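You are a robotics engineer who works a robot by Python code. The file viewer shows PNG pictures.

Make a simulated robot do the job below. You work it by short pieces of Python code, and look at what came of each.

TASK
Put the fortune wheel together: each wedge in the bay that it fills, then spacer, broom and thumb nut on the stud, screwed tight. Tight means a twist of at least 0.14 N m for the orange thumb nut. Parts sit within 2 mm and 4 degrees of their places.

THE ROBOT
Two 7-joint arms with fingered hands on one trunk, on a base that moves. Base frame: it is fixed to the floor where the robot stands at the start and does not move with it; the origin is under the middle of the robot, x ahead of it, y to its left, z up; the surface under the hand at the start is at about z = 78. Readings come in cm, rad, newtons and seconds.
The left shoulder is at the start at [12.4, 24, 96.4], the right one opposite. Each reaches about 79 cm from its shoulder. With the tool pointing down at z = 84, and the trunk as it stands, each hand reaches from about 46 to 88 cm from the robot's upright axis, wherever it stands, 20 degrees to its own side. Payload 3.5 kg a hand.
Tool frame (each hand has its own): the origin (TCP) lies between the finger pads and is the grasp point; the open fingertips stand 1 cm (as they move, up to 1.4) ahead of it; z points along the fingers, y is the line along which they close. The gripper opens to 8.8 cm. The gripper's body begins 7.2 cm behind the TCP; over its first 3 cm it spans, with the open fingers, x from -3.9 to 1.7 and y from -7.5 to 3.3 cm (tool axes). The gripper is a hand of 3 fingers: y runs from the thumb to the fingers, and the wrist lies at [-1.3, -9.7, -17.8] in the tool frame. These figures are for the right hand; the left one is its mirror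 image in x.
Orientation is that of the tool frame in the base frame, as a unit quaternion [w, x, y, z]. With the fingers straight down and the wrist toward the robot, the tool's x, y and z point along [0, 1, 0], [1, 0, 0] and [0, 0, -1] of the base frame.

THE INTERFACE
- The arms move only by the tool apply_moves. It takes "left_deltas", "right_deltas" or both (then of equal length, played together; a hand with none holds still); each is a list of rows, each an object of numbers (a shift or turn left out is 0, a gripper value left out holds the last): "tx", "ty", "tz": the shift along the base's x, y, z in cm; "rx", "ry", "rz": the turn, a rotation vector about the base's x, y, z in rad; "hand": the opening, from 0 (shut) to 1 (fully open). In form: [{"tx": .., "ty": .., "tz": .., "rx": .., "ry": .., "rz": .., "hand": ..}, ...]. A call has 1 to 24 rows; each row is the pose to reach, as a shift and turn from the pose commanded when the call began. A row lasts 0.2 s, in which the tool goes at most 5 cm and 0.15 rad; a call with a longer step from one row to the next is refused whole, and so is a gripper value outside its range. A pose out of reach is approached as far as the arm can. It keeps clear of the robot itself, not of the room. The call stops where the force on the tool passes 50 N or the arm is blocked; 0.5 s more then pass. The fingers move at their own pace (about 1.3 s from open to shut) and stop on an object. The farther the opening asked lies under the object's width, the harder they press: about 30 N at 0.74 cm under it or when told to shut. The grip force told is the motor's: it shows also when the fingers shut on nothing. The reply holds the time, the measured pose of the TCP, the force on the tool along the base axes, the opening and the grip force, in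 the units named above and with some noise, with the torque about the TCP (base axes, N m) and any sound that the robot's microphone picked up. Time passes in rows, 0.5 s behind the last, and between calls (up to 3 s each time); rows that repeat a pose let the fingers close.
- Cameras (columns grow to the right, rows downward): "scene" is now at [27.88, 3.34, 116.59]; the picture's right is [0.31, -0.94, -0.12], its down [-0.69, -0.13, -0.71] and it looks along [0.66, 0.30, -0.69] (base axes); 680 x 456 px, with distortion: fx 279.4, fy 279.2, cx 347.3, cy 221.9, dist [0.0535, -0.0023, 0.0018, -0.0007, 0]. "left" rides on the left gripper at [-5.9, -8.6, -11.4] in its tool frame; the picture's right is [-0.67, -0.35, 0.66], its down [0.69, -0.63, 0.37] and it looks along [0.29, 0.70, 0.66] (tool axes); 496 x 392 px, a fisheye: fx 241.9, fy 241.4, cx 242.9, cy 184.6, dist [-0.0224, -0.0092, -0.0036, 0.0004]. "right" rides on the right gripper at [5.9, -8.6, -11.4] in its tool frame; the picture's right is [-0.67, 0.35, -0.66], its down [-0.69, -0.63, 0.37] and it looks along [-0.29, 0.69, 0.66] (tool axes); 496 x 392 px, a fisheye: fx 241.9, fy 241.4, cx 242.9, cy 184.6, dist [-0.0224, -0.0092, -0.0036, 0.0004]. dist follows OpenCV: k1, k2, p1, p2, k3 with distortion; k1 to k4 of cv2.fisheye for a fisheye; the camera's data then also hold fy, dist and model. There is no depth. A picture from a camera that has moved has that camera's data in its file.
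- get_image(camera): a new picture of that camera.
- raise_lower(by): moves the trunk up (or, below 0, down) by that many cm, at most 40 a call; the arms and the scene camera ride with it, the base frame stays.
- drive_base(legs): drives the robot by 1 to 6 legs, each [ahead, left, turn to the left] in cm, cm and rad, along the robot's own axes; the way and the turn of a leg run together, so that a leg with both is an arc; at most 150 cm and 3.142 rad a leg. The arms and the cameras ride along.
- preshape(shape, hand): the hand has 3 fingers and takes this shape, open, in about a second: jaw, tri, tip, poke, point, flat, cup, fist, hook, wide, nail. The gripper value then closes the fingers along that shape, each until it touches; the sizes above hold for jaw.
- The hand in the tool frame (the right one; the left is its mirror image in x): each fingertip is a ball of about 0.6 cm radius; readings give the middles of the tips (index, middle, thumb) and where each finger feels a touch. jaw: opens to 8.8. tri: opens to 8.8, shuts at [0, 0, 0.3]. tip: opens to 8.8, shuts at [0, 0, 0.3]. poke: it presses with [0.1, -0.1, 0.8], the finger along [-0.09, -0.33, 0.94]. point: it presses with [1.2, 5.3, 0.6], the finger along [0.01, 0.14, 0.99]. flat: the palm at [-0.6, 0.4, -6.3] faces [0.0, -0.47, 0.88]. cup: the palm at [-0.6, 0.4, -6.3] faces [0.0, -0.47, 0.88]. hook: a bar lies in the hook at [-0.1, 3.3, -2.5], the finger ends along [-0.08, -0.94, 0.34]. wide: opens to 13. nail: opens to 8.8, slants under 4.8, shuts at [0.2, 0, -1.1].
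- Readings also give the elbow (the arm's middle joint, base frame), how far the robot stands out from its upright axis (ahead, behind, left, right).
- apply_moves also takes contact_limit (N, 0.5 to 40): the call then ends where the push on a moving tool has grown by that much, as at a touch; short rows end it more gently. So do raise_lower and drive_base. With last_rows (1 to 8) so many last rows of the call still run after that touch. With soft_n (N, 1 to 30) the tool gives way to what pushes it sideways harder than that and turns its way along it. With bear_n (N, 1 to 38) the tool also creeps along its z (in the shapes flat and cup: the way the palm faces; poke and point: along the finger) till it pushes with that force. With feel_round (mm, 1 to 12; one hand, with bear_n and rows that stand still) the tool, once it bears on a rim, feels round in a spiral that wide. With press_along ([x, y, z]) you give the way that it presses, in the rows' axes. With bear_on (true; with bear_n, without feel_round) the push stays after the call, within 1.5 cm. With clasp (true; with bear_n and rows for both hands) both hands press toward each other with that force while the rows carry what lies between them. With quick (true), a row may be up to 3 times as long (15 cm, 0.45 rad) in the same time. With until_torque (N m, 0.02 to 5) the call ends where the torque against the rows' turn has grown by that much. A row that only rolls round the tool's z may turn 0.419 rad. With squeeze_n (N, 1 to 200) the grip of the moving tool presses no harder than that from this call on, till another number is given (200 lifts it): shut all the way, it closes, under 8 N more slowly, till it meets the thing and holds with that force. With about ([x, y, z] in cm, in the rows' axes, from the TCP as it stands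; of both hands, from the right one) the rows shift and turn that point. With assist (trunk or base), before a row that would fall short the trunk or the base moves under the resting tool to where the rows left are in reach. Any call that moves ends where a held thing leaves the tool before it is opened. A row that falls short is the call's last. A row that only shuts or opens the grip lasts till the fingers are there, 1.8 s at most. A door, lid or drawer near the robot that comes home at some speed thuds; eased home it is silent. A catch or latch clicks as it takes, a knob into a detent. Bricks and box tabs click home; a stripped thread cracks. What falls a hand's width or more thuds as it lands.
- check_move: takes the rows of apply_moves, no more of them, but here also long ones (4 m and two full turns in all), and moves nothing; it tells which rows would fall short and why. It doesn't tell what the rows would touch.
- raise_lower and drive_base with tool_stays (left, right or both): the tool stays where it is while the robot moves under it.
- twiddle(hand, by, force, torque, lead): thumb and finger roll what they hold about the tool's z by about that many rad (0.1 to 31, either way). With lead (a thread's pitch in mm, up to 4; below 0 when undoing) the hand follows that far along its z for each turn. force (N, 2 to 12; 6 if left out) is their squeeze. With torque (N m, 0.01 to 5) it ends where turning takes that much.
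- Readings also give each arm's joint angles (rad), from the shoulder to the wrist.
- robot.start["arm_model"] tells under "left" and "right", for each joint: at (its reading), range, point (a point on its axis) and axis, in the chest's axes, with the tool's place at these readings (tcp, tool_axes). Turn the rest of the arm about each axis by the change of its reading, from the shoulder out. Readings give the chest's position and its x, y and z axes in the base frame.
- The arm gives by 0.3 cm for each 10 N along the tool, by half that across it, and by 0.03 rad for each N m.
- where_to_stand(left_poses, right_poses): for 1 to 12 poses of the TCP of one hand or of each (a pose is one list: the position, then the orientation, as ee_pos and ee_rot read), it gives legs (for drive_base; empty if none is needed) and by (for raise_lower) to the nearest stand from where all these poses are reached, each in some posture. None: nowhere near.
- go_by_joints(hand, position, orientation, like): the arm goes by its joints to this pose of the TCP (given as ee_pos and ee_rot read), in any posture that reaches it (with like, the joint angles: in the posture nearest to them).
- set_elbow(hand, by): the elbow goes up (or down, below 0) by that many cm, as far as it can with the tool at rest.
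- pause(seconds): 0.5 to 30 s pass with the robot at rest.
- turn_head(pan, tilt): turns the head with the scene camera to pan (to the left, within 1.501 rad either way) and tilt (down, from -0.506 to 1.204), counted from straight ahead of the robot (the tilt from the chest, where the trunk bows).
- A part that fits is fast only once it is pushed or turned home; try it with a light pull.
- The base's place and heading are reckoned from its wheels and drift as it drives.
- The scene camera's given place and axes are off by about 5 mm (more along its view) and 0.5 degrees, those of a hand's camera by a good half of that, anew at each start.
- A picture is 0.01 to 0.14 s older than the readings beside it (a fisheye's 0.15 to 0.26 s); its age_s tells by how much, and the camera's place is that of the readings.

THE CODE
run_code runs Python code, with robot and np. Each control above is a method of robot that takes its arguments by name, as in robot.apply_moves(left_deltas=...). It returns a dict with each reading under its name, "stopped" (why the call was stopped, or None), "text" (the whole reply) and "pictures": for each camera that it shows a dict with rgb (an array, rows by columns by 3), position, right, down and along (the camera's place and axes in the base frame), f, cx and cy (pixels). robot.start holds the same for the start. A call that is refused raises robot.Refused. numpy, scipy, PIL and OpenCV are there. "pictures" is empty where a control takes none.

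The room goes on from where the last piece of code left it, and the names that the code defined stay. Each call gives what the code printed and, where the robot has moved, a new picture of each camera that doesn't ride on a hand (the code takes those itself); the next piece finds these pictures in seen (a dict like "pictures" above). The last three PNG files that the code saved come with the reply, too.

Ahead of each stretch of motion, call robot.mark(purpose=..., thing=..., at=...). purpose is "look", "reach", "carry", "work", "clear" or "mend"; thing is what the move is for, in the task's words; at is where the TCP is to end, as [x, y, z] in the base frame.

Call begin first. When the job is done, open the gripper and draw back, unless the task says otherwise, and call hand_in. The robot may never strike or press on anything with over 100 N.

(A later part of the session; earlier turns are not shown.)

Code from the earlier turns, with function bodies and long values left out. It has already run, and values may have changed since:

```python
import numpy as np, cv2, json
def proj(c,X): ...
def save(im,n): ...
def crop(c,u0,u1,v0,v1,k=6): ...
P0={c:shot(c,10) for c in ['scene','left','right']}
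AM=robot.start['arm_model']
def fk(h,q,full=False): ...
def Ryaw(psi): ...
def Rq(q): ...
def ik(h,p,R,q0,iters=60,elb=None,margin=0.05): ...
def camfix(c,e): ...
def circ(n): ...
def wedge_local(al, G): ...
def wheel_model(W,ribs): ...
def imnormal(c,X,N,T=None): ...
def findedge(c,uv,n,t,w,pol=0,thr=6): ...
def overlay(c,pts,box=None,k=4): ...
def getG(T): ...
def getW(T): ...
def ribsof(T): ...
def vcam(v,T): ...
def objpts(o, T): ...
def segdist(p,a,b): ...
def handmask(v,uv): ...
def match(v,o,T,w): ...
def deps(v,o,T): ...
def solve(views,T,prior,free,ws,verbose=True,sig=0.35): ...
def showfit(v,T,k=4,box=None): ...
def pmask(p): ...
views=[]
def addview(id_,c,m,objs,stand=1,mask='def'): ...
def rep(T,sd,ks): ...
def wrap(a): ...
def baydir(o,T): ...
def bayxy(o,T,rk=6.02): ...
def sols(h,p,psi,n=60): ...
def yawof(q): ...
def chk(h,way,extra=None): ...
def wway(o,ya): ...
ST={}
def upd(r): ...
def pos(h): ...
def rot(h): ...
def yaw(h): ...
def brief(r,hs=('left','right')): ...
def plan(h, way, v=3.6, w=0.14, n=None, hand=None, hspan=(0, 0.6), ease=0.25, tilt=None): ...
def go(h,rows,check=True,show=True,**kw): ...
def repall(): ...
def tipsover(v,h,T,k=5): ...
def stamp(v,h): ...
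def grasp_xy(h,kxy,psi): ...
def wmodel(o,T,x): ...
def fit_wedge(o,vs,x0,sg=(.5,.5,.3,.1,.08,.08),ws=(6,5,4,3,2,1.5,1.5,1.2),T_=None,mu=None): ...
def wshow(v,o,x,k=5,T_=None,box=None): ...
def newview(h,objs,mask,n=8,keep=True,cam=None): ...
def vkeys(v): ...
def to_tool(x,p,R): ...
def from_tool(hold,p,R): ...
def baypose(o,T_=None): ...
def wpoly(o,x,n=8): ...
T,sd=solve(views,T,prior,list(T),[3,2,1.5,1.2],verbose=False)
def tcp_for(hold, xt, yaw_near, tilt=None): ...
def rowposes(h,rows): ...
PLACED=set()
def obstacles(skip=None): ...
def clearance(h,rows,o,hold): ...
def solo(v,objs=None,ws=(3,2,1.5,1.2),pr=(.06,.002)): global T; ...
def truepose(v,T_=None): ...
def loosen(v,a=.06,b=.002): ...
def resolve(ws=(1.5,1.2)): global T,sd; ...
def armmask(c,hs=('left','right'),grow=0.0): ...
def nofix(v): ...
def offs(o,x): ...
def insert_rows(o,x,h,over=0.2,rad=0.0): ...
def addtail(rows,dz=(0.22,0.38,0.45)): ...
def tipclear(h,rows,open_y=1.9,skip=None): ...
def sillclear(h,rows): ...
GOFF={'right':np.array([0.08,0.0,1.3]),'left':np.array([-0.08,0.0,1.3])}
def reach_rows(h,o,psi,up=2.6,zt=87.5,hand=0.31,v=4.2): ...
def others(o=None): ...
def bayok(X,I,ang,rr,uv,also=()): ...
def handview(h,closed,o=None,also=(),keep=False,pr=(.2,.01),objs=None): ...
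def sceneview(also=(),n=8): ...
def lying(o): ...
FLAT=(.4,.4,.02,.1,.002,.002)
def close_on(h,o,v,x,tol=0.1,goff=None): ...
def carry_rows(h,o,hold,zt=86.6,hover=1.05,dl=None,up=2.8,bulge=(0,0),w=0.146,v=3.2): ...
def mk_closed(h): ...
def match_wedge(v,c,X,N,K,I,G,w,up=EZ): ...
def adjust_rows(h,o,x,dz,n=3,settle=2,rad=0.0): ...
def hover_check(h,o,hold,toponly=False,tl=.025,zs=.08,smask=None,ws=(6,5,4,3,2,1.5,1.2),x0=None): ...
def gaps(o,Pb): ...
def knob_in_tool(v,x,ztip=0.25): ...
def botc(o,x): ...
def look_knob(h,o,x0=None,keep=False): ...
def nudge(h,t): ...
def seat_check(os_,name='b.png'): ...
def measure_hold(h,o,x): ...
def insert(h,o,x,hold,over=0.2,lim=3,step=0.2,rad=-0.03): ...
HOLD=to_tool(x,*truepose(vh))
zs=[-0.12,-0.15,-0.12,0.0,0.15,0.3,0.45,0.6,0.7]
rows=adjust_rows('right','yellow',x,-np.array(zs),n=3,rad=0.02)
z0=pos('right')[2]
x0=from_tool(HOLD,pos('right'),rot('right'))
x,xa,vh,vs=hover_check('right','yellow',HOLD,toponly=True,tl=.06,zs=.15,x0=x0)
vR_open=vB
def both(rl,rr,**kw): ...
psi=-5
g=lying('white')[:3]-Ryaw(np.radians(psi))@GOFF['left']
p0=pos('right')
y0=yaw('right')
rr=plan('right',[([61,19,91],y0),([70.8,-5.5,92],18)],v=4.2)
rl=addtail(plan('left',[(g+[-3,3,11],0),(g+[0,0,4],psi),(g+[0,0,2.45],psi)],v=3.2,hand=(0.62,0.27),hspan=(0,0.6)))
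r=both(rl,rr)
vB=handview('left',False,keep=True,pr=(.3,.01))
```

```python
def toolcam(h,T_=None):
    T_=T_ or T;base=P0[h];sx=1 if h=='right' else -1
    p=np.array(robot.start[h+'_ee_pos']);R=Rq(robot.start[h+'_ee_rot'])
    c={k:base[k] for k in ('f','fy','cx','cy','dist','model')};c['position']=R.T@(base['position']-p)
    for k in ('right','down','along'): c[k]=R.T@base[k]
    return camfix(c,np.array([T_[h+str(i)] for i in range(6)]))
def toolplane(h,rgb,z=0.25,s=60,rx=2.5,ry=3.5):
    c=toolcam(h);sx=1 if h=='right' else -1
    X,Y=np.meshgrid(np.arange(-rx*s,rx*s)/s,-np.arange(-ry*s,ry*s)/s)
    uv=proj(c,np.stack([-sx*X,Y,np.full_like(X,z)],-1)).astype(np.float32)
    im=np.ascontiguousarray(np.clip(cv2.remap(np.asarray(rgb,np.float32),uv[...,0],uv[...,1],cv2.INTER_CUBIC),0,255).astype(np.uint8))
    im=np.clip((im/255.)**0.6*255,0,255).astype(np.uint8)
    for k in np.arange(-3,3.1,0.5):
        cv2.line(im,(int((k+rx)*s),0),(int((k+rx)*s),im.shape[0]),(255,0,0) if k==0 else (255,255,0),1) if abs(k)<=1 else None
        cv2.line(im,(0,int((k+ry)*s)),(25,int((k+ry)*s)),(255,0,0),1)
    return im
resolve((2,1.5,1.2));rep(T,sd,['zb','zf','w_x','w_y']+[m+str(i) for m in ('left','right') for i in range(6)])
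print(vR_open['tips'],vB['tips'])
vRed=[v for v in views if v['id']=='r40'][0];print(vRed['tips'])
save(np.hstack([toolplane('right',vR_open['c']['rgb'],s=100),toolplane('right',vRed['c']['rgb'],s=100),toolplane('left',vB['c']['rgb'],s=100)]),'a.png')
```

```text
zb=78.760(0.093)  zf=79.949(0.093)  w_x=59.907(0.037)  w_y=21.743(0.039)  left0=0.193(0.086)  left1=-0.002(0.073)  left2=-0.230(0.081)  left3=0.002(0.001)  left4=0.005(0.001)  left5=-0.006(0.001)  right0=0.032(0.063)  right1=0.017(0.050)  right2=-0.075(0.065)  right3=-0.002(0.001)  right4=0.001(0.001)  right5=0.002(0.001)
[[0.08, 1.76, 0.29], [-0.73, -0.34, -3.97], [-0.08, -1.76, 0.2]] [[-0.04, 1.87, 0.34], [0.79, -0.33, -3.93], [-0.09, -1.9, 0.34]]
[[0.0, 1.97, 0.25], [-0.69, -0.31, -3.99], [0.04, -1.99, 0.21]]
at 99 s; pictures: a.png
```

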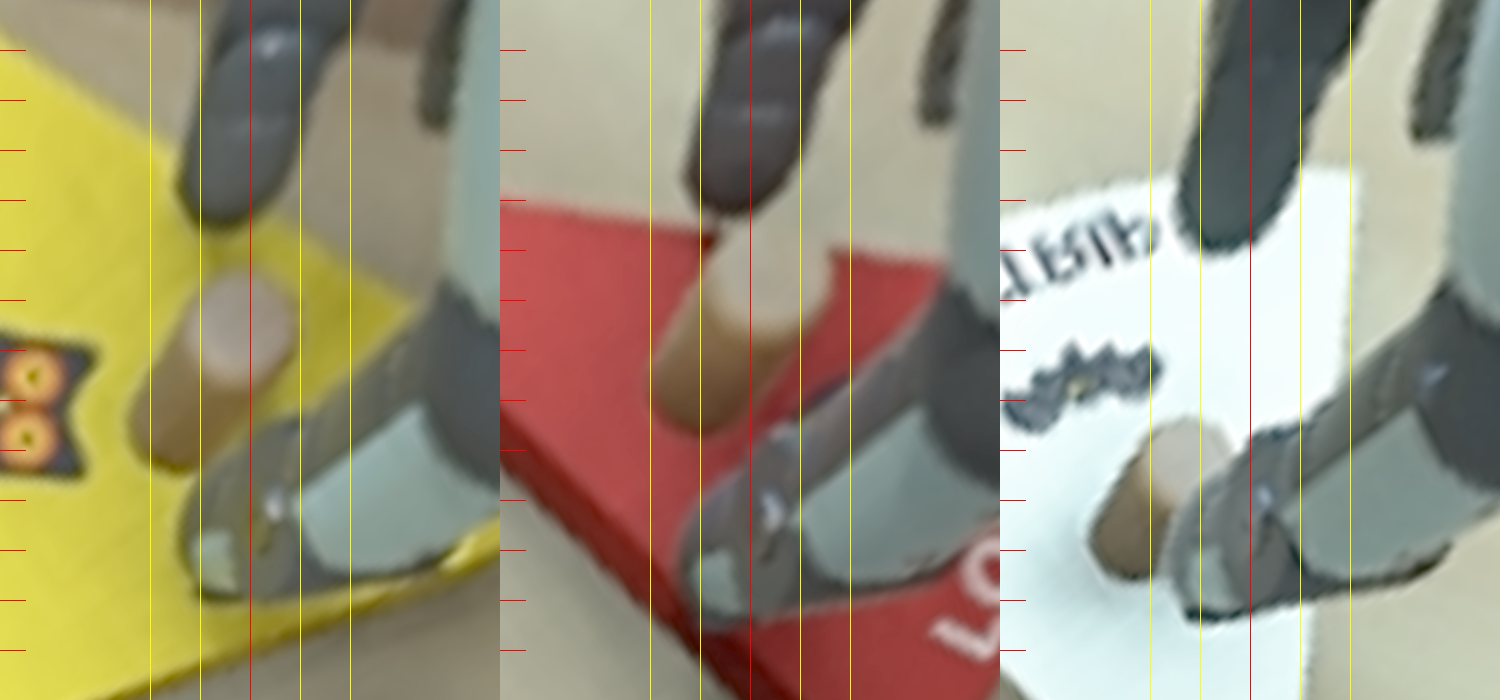

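```python
import inspect
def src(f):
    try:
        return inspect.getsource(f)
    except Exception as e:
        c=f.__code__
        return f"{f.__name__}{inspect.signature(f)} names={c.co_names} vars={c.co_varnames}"
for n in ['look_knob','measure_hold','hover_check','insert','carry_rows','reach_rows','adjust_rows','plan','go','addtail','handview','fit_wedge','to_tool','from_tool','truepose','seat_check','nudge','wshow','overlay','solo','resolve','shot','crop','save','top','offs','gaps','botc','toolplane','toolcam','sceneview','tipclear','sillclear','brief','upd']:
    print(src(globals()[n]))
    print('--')
print(GOFF, PLACED)
print({k:(np.round(v,3) if not isinstance(v,dict) else v) for k,v in T.items()})
```

```text
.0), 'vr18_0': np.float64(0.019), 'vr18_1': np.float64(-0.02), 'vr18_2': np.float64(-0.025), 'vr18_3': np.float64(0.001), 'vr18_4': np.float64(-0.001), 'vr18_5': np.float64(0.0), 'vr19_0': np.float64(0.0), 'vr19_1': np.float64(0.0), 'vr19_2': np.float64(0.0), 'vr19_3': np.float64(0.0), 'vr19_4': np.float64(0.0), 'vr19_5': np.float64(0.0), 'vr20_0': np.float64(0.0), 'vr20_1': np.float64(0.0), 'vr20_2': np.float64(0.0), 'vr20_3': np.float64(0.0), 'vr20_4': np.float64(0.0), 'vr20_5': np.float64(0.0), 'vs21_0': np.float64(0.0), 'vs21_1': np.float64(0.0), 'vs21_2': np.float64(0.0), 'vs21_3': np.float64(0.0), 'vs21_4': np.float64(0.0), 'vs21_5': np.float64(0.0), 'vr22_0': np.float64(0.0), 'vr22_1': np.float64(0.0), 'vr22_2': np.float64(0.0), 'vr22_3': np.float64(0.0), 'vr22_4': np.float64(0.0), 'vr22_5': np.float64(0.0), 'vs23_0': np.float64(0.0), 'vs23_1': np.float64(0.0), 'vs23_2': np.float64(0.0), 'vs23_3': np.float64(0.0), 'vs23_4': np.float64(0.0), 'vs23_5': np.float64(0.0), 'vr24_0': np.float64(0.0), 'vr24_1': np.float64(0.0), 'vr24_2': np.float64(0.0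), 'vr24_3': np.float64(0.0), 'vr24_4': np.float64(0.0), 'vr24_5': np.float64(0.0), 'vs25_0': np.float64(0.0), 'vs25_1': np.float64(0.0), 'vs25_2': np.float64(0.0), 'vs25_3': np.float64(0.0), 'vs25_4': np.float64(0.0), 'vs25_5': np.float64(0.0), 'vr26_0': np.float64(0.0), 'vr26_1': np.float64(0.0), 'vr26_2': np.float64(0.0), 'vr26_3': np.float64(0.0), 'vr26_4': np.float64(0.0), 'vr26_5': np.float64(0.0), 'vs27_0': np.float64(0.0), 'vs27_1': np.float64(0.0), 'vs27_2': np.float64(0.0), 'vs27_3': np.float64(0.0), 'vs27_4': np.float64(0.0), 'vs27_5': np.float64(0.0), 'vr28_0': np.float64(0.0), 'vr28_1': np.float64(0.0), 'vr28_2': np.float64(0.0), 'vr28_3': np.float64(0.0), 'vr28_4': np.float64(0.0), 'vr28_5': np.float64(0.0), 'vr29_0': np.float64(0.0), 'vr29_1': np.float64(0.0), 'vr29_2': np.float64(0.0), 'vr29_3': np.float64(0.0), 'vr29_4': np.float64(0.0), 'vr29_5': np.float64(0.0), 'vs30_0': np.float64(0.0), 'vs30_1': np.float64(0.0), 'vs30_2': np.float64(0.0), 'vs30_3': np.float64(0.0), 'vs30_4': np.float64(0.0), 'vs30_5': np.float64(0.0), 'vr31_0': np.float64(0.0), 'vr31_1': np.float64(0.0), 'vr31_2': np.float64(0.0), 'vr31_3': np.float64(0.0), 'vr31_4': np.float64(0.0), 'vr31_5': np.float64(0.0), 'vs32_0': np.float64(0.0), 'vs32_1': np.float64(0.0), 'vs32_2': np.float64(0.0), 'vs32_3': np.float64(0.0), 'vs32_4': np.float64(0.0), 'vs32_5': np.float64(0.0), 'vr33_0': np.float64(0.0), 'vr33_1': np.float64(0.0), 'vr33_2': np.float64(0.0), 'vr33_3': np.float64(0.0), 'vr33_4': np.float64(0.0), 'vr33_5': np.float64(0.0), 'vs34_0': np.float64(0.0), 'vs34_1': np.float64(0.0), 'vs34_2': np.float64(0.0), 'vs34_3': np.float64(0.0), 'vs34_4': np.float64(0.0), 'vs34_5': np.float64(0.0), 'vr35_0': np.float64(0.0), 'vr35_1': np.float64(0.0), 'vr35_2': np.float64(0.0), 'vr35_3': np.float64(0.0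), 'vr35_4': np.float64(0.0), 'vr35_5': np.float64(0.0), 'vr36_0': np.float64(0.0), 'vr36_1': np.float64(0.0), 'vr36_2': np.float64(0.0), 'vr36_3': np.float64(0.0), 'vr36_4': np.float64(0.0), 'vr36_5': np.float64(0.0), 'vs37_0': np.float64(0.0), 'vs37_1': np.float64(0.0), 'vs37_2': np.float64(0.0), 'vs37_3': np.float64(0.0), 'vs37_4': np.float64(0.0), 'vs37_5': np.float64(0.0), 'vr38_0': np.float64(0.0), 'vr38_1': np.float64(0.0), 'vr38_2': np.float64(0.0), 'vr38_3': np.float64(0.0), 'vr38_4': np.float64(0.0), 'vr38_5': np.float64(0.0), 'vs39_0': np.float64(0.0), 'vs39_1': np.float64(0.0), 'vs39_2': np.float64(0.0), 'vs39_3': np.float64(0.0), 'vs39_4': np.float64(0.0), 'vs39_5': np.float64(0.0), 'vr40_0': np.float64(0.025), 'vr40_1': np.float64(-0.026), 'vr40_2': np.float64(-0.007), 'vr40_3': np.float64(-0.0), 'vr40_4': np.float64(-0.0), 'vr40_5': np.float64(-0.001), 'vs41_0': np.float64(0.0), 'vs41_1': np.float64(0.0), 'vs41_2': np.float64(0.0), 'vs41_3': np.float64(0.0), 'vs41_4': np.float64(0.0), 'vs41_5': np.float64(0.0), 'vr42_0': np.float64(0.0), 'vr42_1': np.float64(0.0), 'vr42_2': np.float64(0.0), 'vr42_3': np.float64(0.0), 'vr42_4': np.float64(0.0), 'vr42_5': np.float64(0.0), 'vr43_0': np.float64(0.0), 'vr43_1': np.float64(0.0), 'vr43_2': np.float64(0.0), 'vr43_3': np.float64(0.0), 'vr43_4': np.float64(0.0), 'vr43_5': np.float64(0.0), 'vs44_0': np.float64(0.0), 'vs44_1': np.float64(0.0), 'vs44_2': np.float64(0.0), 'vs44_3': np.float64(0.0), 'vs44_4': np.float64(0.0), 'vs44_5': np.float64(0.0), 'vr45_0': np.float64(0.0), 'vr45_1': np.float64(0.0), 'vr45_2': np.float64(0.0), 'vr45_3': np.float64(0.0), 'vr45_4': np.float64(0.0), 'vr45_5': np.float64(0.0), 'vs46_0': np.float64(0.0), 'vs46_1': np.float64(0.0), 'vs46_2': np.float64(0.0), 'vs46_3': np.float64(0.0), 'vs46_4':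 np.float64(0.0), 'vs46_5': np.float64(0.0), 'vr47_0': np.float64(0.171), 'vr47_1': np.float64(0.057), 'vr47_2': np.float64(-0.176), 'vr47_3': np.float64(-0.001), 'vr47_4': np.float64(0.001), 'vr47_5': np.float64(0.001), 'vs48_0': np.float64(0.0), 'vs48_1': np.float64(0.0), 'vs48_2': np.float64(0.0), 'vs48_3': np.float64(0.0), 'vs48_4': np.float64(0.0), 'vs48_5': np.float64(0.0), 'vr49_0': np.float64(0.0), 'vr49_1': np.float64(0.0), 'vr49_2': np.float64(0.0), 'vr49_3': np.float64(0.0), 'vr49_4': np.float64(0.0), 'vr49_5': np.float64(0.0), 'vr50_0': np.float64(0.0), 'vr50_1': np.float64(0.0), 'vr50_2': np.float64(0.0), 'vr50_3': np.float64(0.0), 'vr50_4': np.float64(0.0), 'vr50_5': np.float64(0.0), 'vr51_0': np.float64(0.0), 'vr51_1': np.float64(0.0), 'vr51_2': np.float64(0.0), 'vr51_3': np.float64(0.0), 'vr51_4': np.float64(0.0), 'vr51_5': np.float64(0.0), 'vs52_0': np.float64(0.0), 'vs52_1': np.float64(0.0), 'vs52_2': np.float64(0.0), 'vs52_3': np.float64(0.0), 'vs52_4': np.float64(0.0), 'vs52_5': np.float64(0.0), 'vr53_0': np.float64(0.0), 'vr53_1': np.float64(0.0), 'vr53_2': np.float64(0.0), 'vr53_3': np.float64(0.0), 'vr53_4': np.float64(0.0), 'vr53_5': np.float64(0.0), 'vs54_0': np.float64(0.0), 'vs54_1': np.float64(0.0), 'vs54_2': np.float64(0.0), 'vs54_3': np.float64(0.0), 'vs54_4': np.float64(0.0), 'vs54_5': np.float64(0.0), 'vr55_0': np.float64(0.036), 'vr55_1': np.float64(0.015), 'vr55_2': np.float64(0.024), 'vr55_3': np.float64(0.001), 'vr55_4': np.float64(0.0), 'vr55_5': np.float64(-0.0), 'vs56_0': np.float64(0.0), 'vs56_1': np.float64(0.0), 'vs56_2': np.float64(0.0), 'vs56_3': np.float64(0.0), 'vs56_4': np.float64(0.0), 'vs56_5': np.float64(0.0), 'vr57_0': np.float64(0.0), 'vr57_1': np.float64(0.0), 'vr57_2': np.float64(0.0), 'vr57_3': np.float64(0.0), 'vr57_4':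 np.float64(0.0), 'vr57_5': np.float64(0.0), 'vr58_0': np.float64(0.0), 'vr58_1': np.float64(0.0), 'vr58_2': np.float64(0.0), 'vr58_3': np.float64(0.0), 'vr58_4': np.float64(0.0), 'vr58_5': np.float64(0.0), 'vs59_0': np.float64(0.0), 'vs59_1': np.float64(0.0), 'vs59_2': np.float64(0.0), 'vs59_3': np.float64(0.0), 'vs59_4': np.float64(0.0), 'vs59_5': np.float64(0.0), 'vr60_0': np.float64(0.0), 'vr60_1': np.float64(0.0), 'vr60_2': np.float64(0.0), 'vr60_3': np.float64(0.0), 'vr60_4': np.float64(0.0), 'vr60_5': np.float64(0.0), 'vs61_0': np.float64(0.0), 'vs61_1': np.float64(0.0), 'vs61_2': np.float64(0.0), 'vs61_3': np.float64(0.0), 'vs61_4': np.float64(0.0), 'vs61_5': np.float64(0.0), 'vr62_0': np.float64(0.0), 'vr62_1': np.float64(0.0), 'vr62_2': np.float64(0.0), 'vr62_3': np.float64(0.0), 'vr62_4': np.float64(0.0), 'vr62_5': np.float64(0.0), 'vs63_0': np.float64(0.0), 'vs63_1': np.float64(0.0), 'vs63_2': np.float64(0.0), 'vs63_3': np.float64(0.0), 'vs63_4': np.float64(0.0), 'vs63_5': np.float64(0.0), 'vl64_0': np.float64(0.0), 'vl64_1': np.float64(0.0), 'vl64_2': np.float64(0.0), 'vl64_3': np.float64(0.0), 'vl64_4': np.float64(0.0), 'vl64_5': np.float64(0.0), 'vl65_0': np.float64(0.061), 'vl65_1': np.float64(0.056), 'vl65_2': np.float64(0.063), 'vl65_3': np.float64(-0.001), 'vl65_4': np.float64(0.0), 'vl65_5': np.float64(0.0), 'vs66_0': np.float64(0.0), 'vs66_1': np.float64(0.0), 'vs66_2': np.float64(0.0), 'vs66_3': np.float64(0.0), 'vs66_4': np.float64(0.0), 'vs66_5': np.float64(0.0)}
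at 99 s; pictures: none, as the robot has not moved
```

```python
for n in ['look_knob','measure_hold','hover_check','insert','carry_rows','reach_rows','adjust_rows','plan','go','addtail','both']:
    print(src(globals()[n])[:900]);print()
GOFF['left']=np.array([-0.18,-0.13,1.25])
x=fit_wedge('white',[vB],lying('white'),sg=FLAT)
print(x, lying('white'))
hold=to_tool(x,*truepose(vB));print(hold)
print(truepose(vB)[0],pos('left'))
save(wshow(vB,'white',x),'a.png')
```

```text
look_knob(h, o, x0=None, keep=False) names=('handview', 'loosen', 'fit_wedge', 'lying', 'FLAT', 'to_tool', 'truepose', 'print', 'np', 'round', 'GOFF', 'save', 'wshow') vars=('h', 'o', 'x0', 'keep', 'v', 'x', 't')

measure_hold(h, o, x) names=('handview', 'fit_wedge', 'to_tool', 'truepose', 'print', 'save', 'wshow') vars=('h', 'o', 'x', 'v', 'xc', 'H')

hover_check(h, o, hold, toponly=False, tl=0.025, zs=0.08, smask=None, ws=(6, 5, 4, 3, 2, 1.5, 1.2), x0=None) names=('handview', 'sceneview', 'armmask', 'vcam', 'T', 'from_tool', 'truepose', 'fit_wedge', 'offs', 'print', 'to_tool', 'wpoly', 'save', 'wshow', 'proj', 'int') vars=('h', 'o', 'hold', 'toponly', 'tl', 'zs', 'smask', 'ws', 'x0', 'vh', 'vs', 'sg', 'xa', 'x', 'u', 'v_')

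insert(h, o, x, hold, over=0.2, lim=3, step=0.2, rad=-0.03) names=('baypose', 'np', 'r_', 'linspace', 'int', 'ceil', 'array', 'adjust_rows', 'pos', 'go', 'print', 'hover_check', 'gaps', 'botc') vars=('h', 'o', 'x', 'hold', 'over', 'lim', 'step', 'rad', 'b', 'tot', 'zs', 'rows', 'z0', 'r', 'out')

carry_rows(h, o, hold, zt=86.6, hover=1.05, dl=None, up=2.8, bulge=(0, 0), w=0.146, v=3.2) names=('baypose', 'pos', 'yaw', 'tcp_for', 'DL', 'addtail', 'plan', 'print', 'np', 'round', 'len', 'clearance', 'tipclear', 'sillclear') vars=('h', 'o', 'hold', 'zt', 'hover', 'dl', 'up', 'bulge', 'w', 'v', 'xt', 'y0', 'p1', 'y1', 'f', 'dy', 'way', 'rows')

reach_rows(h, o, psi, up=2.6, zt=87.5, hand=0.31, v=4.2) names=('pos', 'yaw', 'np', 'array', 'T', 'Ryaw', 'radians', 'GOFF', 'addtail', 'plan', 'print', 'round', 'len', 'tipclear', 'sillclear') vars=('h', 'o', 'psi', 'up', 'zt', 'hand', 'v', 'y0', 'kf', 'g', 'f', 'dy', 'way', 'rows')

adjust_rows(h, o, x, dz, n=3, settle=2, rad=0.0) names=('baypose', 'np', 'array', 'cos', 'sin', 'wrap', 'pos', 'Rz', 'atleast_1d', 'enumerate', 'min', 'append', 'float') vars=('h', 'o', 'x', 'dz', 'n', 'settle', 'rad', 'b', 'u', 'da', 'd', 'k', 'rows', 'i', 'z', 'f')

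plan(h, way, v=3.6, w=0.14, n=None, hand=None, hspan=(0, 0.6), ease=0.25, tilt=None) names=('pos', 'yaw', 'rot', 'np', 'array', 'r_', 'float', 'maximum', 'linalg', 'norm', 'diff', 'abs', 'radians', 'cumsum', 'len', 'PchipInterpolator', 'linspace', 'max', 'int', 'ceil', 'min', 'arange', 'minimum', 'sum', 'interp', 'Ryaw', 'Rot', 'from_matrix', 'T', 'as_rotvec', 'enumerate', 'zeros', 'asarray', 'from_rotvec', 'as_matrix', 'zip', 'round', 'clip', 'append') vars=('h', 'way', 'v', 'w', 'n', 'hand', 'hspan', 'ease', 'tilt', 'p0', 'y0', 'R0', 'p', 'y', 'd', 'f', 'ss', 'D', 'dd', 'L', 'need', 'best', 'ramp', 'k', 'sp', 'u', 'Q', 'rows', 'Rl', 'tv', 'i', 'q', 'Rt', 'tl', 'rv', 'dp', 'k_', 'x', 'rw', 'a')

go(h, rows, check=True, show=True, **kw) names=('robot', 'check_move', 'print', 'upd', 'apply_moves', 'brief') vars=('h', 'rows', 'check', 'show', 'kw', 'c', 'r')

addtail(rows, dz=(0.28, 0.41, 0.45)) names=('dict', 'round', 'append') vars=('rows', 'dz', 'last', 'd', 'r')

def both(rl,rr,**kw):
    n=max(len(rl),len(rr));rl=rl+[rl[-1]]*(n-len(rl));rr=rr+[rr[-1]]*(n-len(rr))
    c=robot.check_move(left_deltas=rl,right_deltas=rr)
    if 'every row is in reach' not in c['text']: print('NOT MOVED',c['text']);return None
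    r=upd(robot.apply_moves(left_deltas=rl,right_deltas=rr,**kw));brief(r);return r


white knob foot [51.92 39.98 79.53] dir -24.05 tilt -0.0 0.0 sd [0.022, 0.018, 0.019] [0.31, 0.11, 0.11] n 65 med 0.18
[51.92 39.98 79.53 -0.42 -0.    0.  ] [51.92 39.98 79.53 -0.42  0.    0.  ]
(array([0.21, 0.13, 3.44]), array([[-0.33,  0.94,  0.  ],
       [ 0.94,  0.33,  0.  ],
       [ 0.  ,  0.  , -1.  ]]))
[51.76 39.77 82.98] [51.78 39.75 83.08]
at 99 s; pictures: a.png
```

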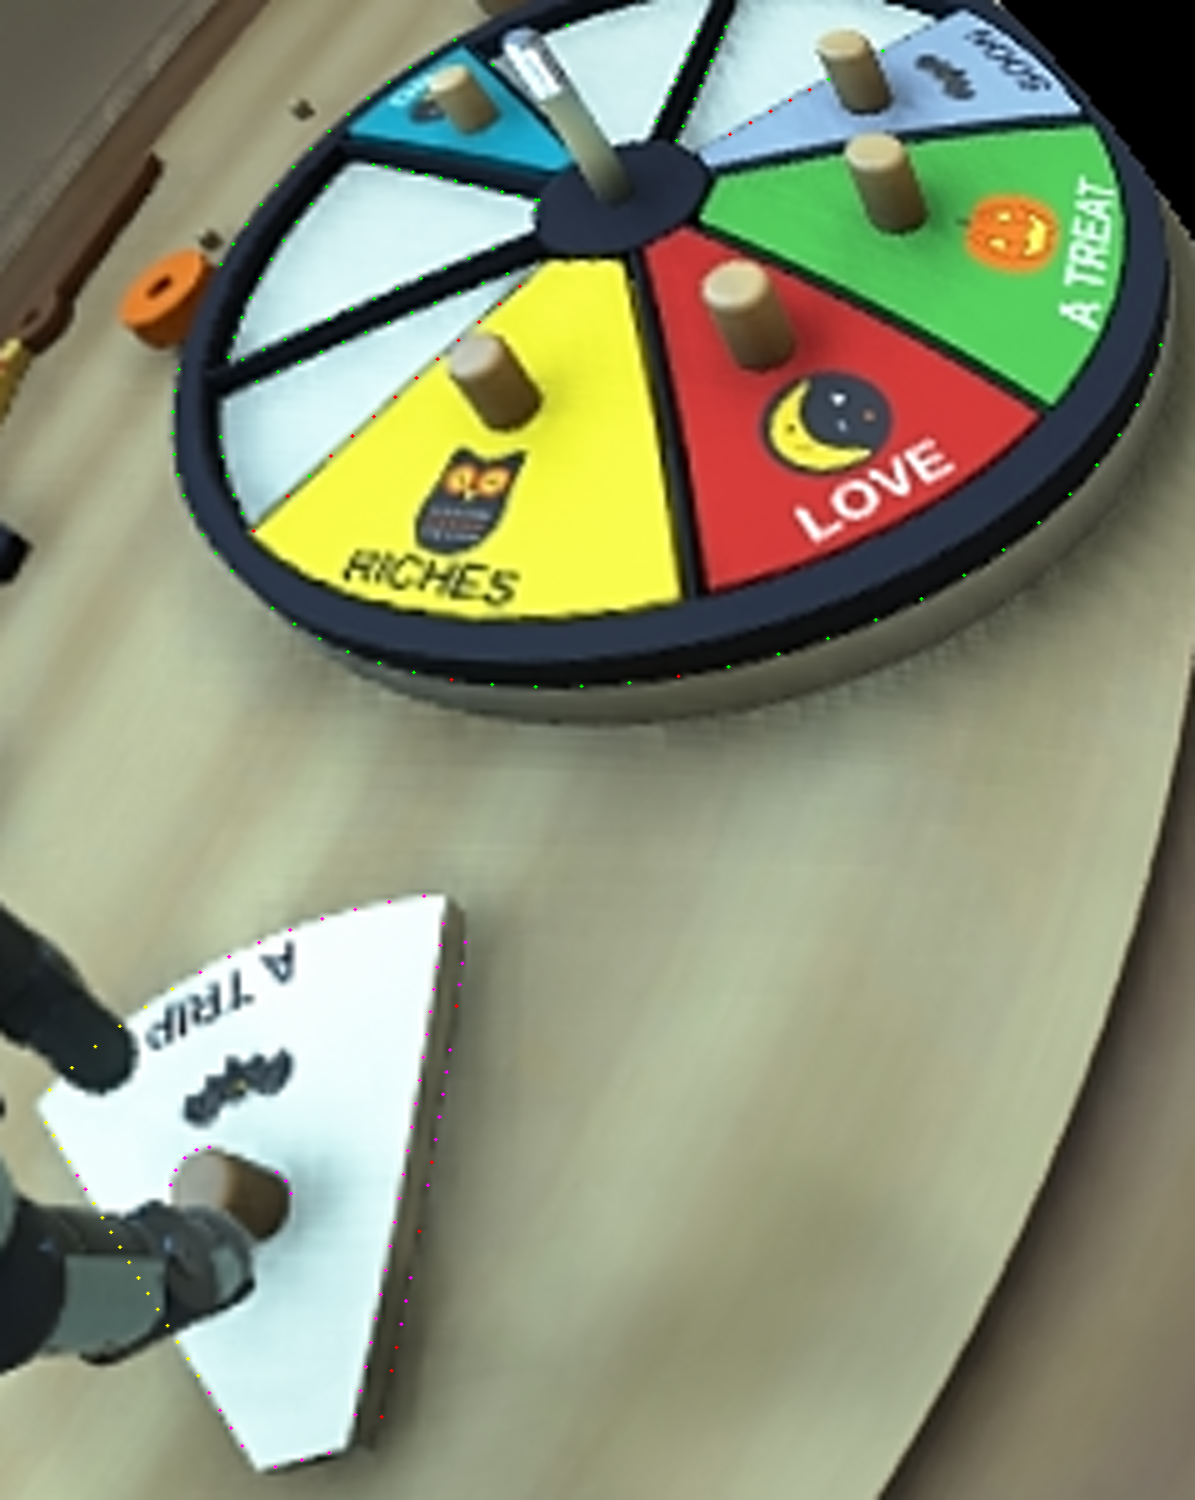

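```python
h='left';o='white'
t=hold[0];e=t-GOFF[h];d=rot(h)@e;print(e,d)
fr=[(0.45,0.3),(0.85,0.62),(1,0.86),(1,0.96),(1,1)]
rows=[dict(tx=float(d[0]*a),ty=float(d[1]*a),tz=float(d[2]*b)) for a,b in fr]
robot.mark(purpose='reach',thing='white wedge',at=(pos(h)+d).round(2).tolist())
r=go(h,rows,contact_limit=4)
print(r['text'])
v,x,t=look_knob(h,o)
```

```text
[0.39 0.26 2.19] [ 0.3   0.37 -2.19]
t 100.3 stopped: None
left [52.2, 40.16, 80.89] yaw -4.94 zaxis [3.0, 3.0] F [0.0, 0.2, 0.4] M [0.0, -0.05, -0.02] w 2.35 gf 0.0
   tips [[-0.04, 1.87, 0.34], [0.79, -0.33, -3.93], [-0.09, -1.9, 0.34]] q [-0.515, 2.426, 0.759, 2.084, 1.475, -0.606, 1.161] elbow [20.14, 54.17, 113.03]
   > left joints allow a turn about the tool's z of: [0.0, -0.873]
   base [6.7, 4.12, 0.312] chest [14.87, 6.91, 98.24]
t: 100.3
left_ee_pos: [52.2, 40.16, 80.89]
left_ee_rot: [0.0, 0.737, 0.676, 0.002]
left_wrist_force: [0.0, 0.2, 0.4]
left_wrist_torque: [0.0, -0.05, -0.02]
left_grip_width: 2.35
left_grasp_force: 0.0
left_shape: tip
left_fingertips: [[-0.04, 1.87, 0.34], [0.79, -0.33, -3.93], [-0.09, -1.9, 0.34]]
left_joint angles: [-0.515, 2.426, 0.759, 2.084, 1.475, -0.606, 1.161]
left_elbow: [20.14, 54.17, 113.03]
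right_ee_pos: [70.91, -5.7, 92.14]
right_ee_rot: [-0.001, 0.586, 0.81, 0.002]
right_wrist_force: [-0.1, 0.1, 0.6]
right_wrist_torque: [0.03, -0.05, 0.01]
right_grip_width: 2.04
right_grasp_force: 0.1
right_shape: tip
right_fingertips: [[0.09, 1.88, 0.34], [-0.76, -0.31, -4.08], [0.0, -1.86, 0.27]]
right_joint angles: [2.358, 1.665, -1.773, 2.026, -2.053, 1.281, -2.583]
right_elbow: [46.28, -34.47, 110.36]
left joints allow a turn about the tool's z of: [0.0, -0.873]
trunk travel left (down, up): [-7.8, 37.7]
robot x, y, heading: [6.7, 4.12, 0.312]
stands out: [61.7, 25.7, 50.8, 56.4]
chest position: [14.87, 6.91, 98.24]
chest axes: [[0.8848, 0.287, -0.367], [-0.3084, 0.9512, 0.0002], [0.3492, 0.113, 0.9302]]
head pan, tilt: [0.002, 0.62]
l67 view fix [-0.1   0.   -0.12  0.25 -0.08  0.11] n 365 med 0.20
   hand at picture minus reading [-0.01  0.02  0.16]
white knob foot [51.92 39.98 79.53] dir -24.11 tilt -0.0 0.0 sd [0.022, 0.019, 0.019] [0.3, 0.11, 0.11] n 71 med 0.18
   knob in tool [-0.23 -0.26  1.52] want [-0.18 -0.13  1.25]
at 100 s; pictures: scene, a.png
```

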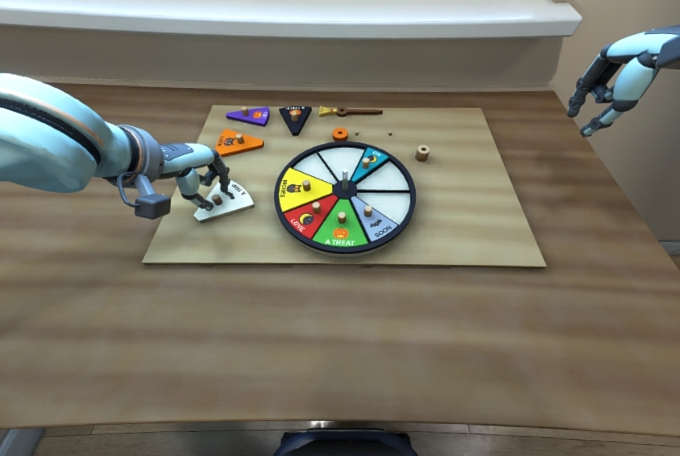

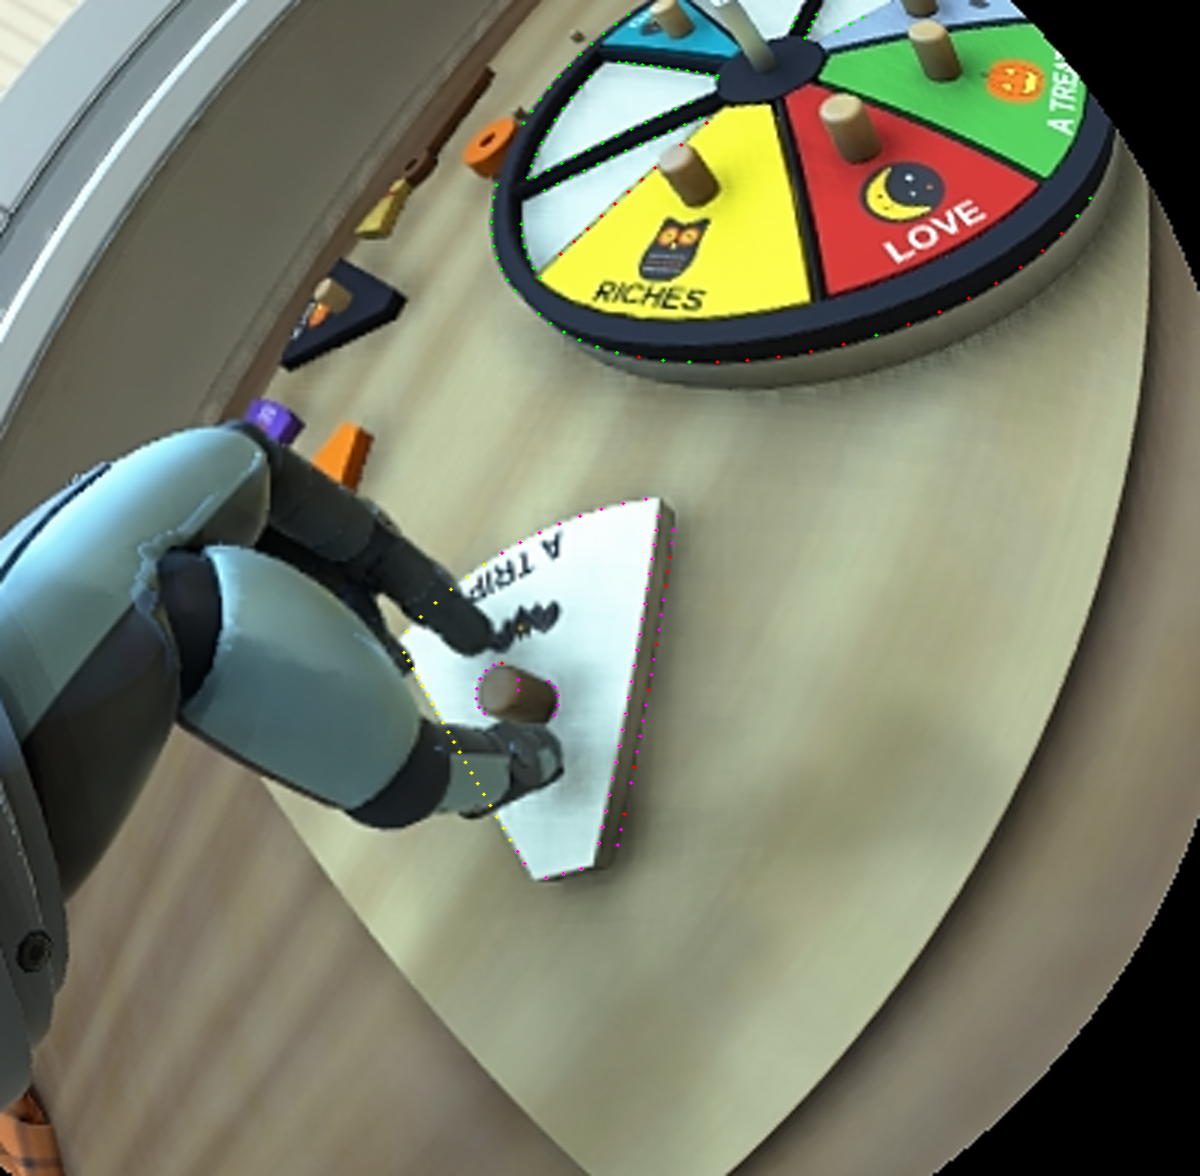

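```python
d=rot(h)@np.array([-0.03,-0.08,0.17])
D=dict(tx=float(d[0]),ty=float(d[1]),tz=float(d[2]))
robot.mark(purpose='reach',thing='white wedge',at=(pos(h)+d).round(2).tolist())
r=go(h,[D,dict(D,hand=0.0)],squeeze_n=6)
print([l for l in r['text'].split('\n') if 'touch' in l])
HOLD,v=measure_hold(h,o,x)
```

```text
t 102.0 stopped: None
left [52.14, 40.06, 80.77] yaw -4.94 zaxis [3.0, 3.0] F [-0.3, 0.5, 0.4] M [0.0, 0.01, -0.02] w 0.71 gf 6.2
   tips [[0.04, 1.05, 0.29], [0.68, -0.28, -4.28], [-0.05, -1.0, 0.14]] q [-0.52, 2.426, 0.759, 2.089, 1.456, -0.604, 1.175] elbow [20.09, 54.19, 112.81]
   > left_touch: [[-0.15, 0.66, 0.35], -, [-0.03, -0.65, 0.2]]
   > left joints allow a turn about the tool's z of: [0.0, -0.873]
   base [6.7, 4.12, 0.312] chest [14.87, 6.91, 98.24]
['left_touch: [[-0.15, 0.66, 0.35], -, [-0.03, -0.65, 0.2]]']
l68 view fix [ 0.09  0.1  -0.18  0.09 -0.09  0.05] n 299 med 0.18
   hand at picture minus reading [-0.21 -0.03  0.03]
white knob foot [52.12 39.91 79.53] dir -25.12 tilt -0.0 0.0 sd [0.022, 0.018, 0.019] [0.31, 0.23, 0.22] n 69 med 0.20
in tool [-0.12  0.19  1.27]
at 102 s; pictures: scene, a.png
```

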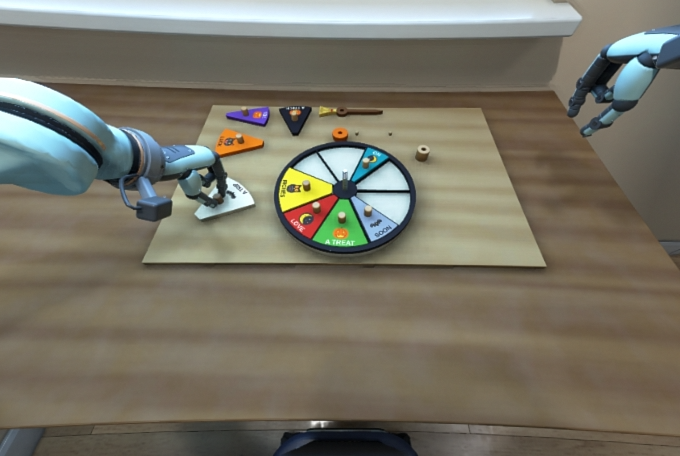

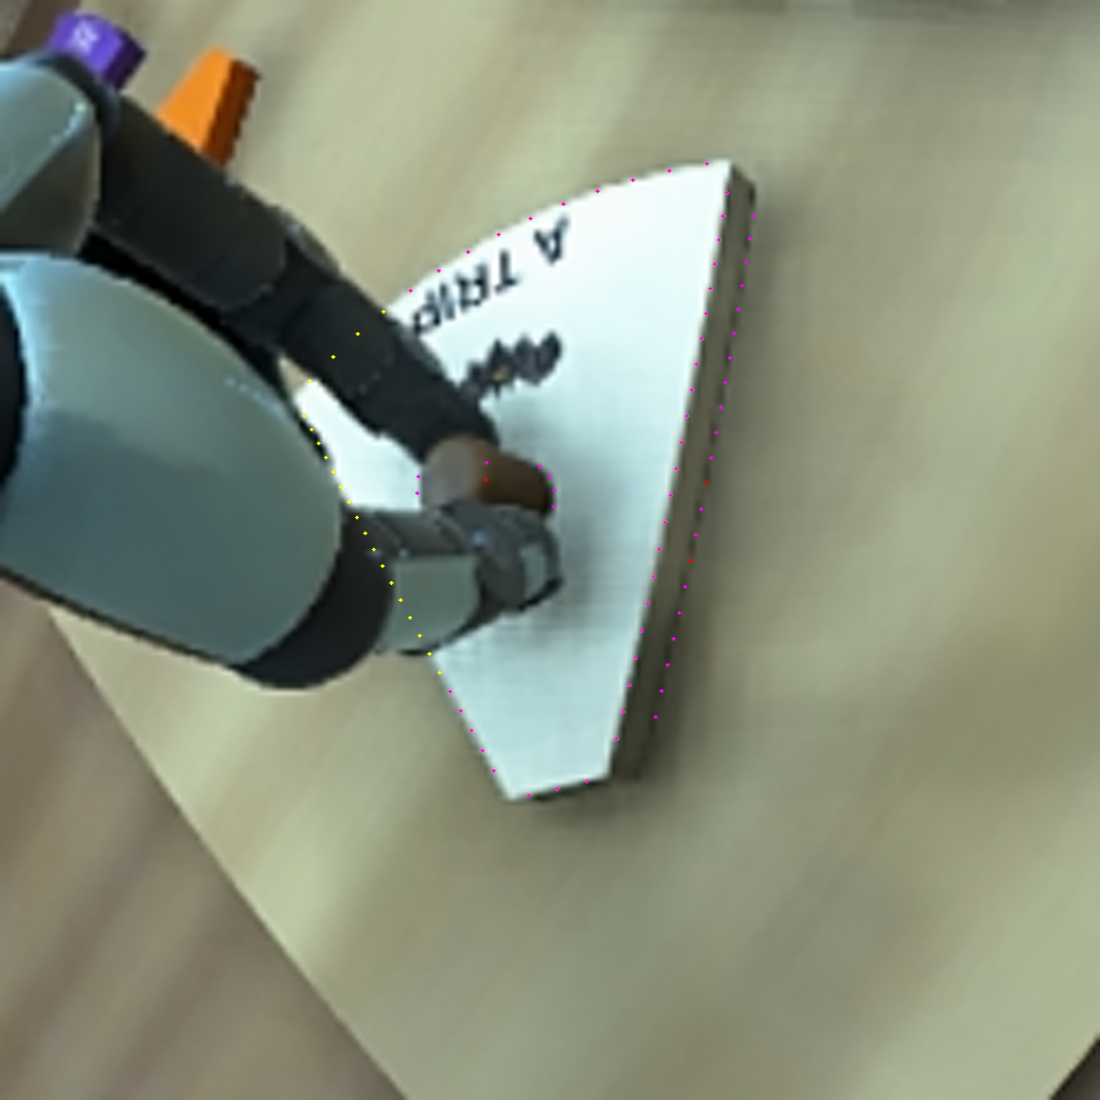

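```python
rows,p1,y1=carry_rows(h,o,HOLD,zt=85.6,hover=1.15)
print(robot.check_move(left_deltas=rows)['text'])
for rw in rows: print({k:round(v,2) for k,v in rw.items()})
```

```text
target [65.23 23.99 83.14] 42.6 rows 14 clear [(np.float64(0.9), 'yellow'), (1.0, 'teal'), (1.5, 'stud')] tips [(2.0, 'stud'), (2.1, 'teal'), (2.7, 'yellow')] sill n 74.0
left hand would fall short: row 5, 6, 7, 8, 9, 10, 11, 12, 13, 14 (row 5: joint 2 at its end (1 is at the shoulder); short by 1.5 cm and 0.052 rad; another posture of the arm reaches the last pose; with assist the robot looks for a place from which the rows are in reach)
left fingertips at the last pose, as now bent (base frame): [[65.9, 24.7, 82.7], [64.5, 24.3, 87.3], [64.4, 23.4, 82.8]]
{'tx': 0.0, 'ty': 0.0, 'tz': 0.95, 'rx': -0.0, 'ry': 0.0, 'rz': 0.0}
{'tx': 0.0, 'ty': -0.0, 'tz': 2.85, 'rx': -0.0, 'ry': 0.0, 'rz': 0.01}
{'tx': 1.65, 'ty': -2.02, 'tz': 3.83, 'rx': -0.0, 'ry': 0.0, 'rz': 0.1}
{'tx': 3.42, 'ty': -4.2, 'tz': 4.36, 'rx': -0.0, 'ry': 0.0, 'rz': 0.23}
{'tx': 5.15, 'ty': -6.32, 'tz': 4.72, 'rx': -0.0, 'ry': 0.0, 'rz': 0.36}
{'tx': 6.94, 'ty': -8.52, 'tz': 4.82, 'rx': -0.0, 'ry': 0.0, 'rz': 0.48}
{'tx': 8.74, 'ty': -10.73, 'tz': 4.66, 'rx': -0.0, 'ry': 0.0, 'rz': 0.61}
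{'tx': 10.53, 'ty': -12.92, 'tz': 4.3, 'rx': -0.0, 'ry': 0.0, 'rz': 0.73}
{'tx': 11.89, 'ty': -14.59, 'tz': 3.89, 'rx': -0.0, 'ry': 0.0, 'rz': 0.79}
{'tx': 12.71, 'ty': -15.6, 'tz': 3.22, 'rx': -0.0, 'ry': 0.0, 'rz': 0.82}
{'tx': 13.09, 'ty': -16.07, 'tz': 2.82, 'rx': -0.0, 'ry': 0.0, 'rz': 0.83}
{'tx': 13.09, 'ty': -16.07, 'tz': 2.54, 'rx': -0.0, 'ry': 0.0, 'rz': 0.83}
{'tx': 13.09, 'ty': -16.07, 'tz': 2.41, 'rx': -0.0, 'ry': 0.0, 'rz': 0.83}
{'tx': 13.09, 'ty': -16.07, 'tz': 2.37, 'rx': -0.0, 'ry': 0.0, 'rz': 0.83}
at 102 s; pictures: scene
```

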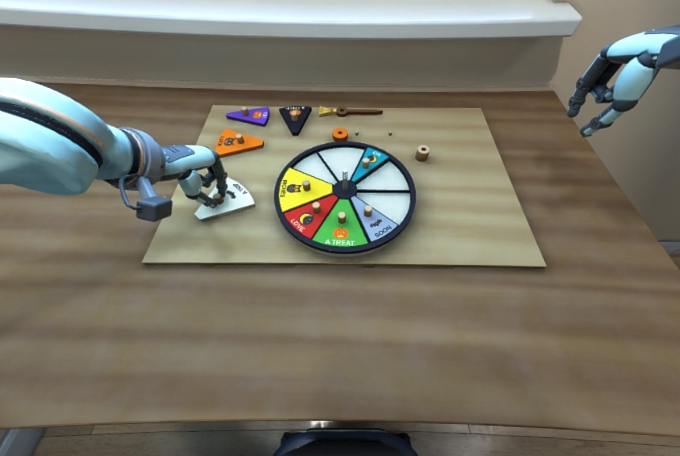

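```python
am=robot.start['arm_model']
for k,vv in am['left'].items(): print(k,vv)
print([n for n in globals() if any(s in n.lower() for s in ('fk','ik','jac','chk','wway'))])
print({k:ST[k] for k in ST if k.startswith('chest') or 'joint' in k})
```

```text
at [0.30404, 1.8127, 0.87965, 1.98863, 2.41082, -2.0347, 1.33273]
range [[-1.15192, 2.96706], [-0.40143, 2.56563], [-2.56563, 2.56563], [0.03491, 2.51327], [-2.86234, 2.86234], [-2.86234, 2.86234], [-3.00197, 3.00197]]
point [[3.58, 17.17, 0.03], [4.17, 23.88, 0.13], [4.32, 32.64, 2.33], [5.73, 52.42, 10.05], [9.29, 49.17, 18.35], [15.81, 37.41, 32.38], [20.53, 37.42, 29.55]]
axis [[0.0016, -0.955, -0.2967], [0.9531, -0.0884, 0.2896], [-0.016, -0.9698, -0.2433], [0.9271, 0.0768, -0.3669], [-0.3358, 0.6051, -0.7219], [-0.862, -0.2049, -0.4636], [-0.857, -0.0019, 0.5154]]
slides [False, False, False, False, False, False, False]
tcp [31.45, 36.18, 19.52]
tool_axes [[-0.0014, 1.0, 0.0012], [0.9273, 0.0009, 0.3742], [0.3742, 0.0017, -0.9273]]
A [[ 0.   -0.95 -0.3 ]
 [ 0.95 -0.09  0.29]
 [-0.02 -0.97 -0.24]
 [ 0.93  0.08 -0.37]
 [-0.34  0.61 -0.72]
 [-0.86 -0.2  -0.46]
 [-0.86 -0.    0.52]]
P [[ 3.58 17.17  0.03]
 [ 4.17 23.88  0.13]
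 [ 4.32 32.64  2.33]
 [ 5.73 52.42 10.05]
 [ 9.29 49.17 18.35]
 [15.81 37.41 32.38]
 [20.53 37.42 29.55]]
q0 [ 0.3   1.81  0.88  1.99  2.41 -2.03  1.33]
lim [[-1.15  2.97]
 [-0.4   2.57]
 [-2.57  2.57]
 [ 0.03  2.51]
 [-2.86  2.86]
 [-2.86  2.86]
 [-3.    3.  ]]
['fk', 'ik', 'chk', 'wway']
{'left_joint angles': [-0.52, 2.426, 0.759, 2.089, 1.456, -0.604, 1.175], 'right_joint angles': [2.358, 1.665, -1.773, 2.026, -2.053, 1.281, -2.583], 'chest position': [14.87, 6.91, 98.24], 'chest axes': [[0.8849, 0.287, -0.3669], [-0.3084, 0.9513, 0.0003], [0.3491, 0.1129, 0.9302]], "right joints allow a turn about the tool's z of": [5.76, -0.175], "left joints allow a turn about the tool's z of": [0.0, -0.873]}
at 102 s; pictures: none, as the robot has not moved
```

```python
def chestT():
    return np.array(ST['chest position']),np.array(ST['chest axes']).T
def tochest(p,R):
    c,C=chestT();return C.T@(np.array(p)-c),C.T@R
def elbow_of(h,q):
    c,C=chestT();pp,RR,ax,pt=fk(h,q,True);return c+C@pt[3]
q=np.array(ST['left_joint angles'])
pc,Rc=tochest(pos('left'),rot('left'));print(fk('left',q)[0]-pc, elbow_of('left',q))
def selfmotion(h,p,R,q,step=0.08,n=120):
    pc,Rc=tochest(p,R);out={}
    q,e=ik(h,pc,Rc,q,margin=0.0)
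    lim=AM[h]['lim']
    res=[]
    for sg in (1,-1):
        qq=q.copy();prev=None;L=[]
        for i in range(n):
            pp,RR,ax,pt=fk(h,qq,True);J=np.vstack([np.cross(ax,pp-pt).T,15*ax.T])
            nv=np.linalg.svd(J)[2][-1]
            if prev is None: nv=nv*np.sign(nv[2])*sg
            else: nv=nv*np.sign(nv@prev)
            prev=nv
            q2=qq+step*nv
            if (q2<lim[:,0]).any() or (q2>lim[:,1]).any(): break
            qq,e=ik(h,pc,Rc,q2,margin=0.0)
            if e>0.1: break
            L.append(qq.copy())
        res.append(L)
    return res[1][::-1]+[q]+res[0]
S=selfmotion('left',pos('left'),rot('left'),q)
for qq in S[::3]: print(np.round(qq,2),np.round(elbow_of('left',qq),1))
```

```text
[-0.24  0.04  0.24] [ 20.52  54.01 113.17]
[-0.35  2.57  0.51  2.09  1.4  -0.4   1.24] [ 21.8  50.9 116.4]
[-0.45  2.48  0.65  2.08  1.44 -0.52  1.19] [ 21.1  52.9 114.4]
[-0.57  2.41  0.81  2.08  1.46 -0.63  1.17] [ 20.6  54.4 112.5]
[-0.71  2.37  0.98  2.07  1.47 -0.72  1.15] [ 20.2  55.5 110.7]
[-0.86  2.33  1.15  2.07  1.47 -0.8   1.14] [ 19.9  56.4 109. ]
[-1.01  2.31  1.32  2.06  1.47 -0.87  1.13] [ 19.7  57.1 107.5]
at 102 s; pictures: none, as the robot has not moved
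```

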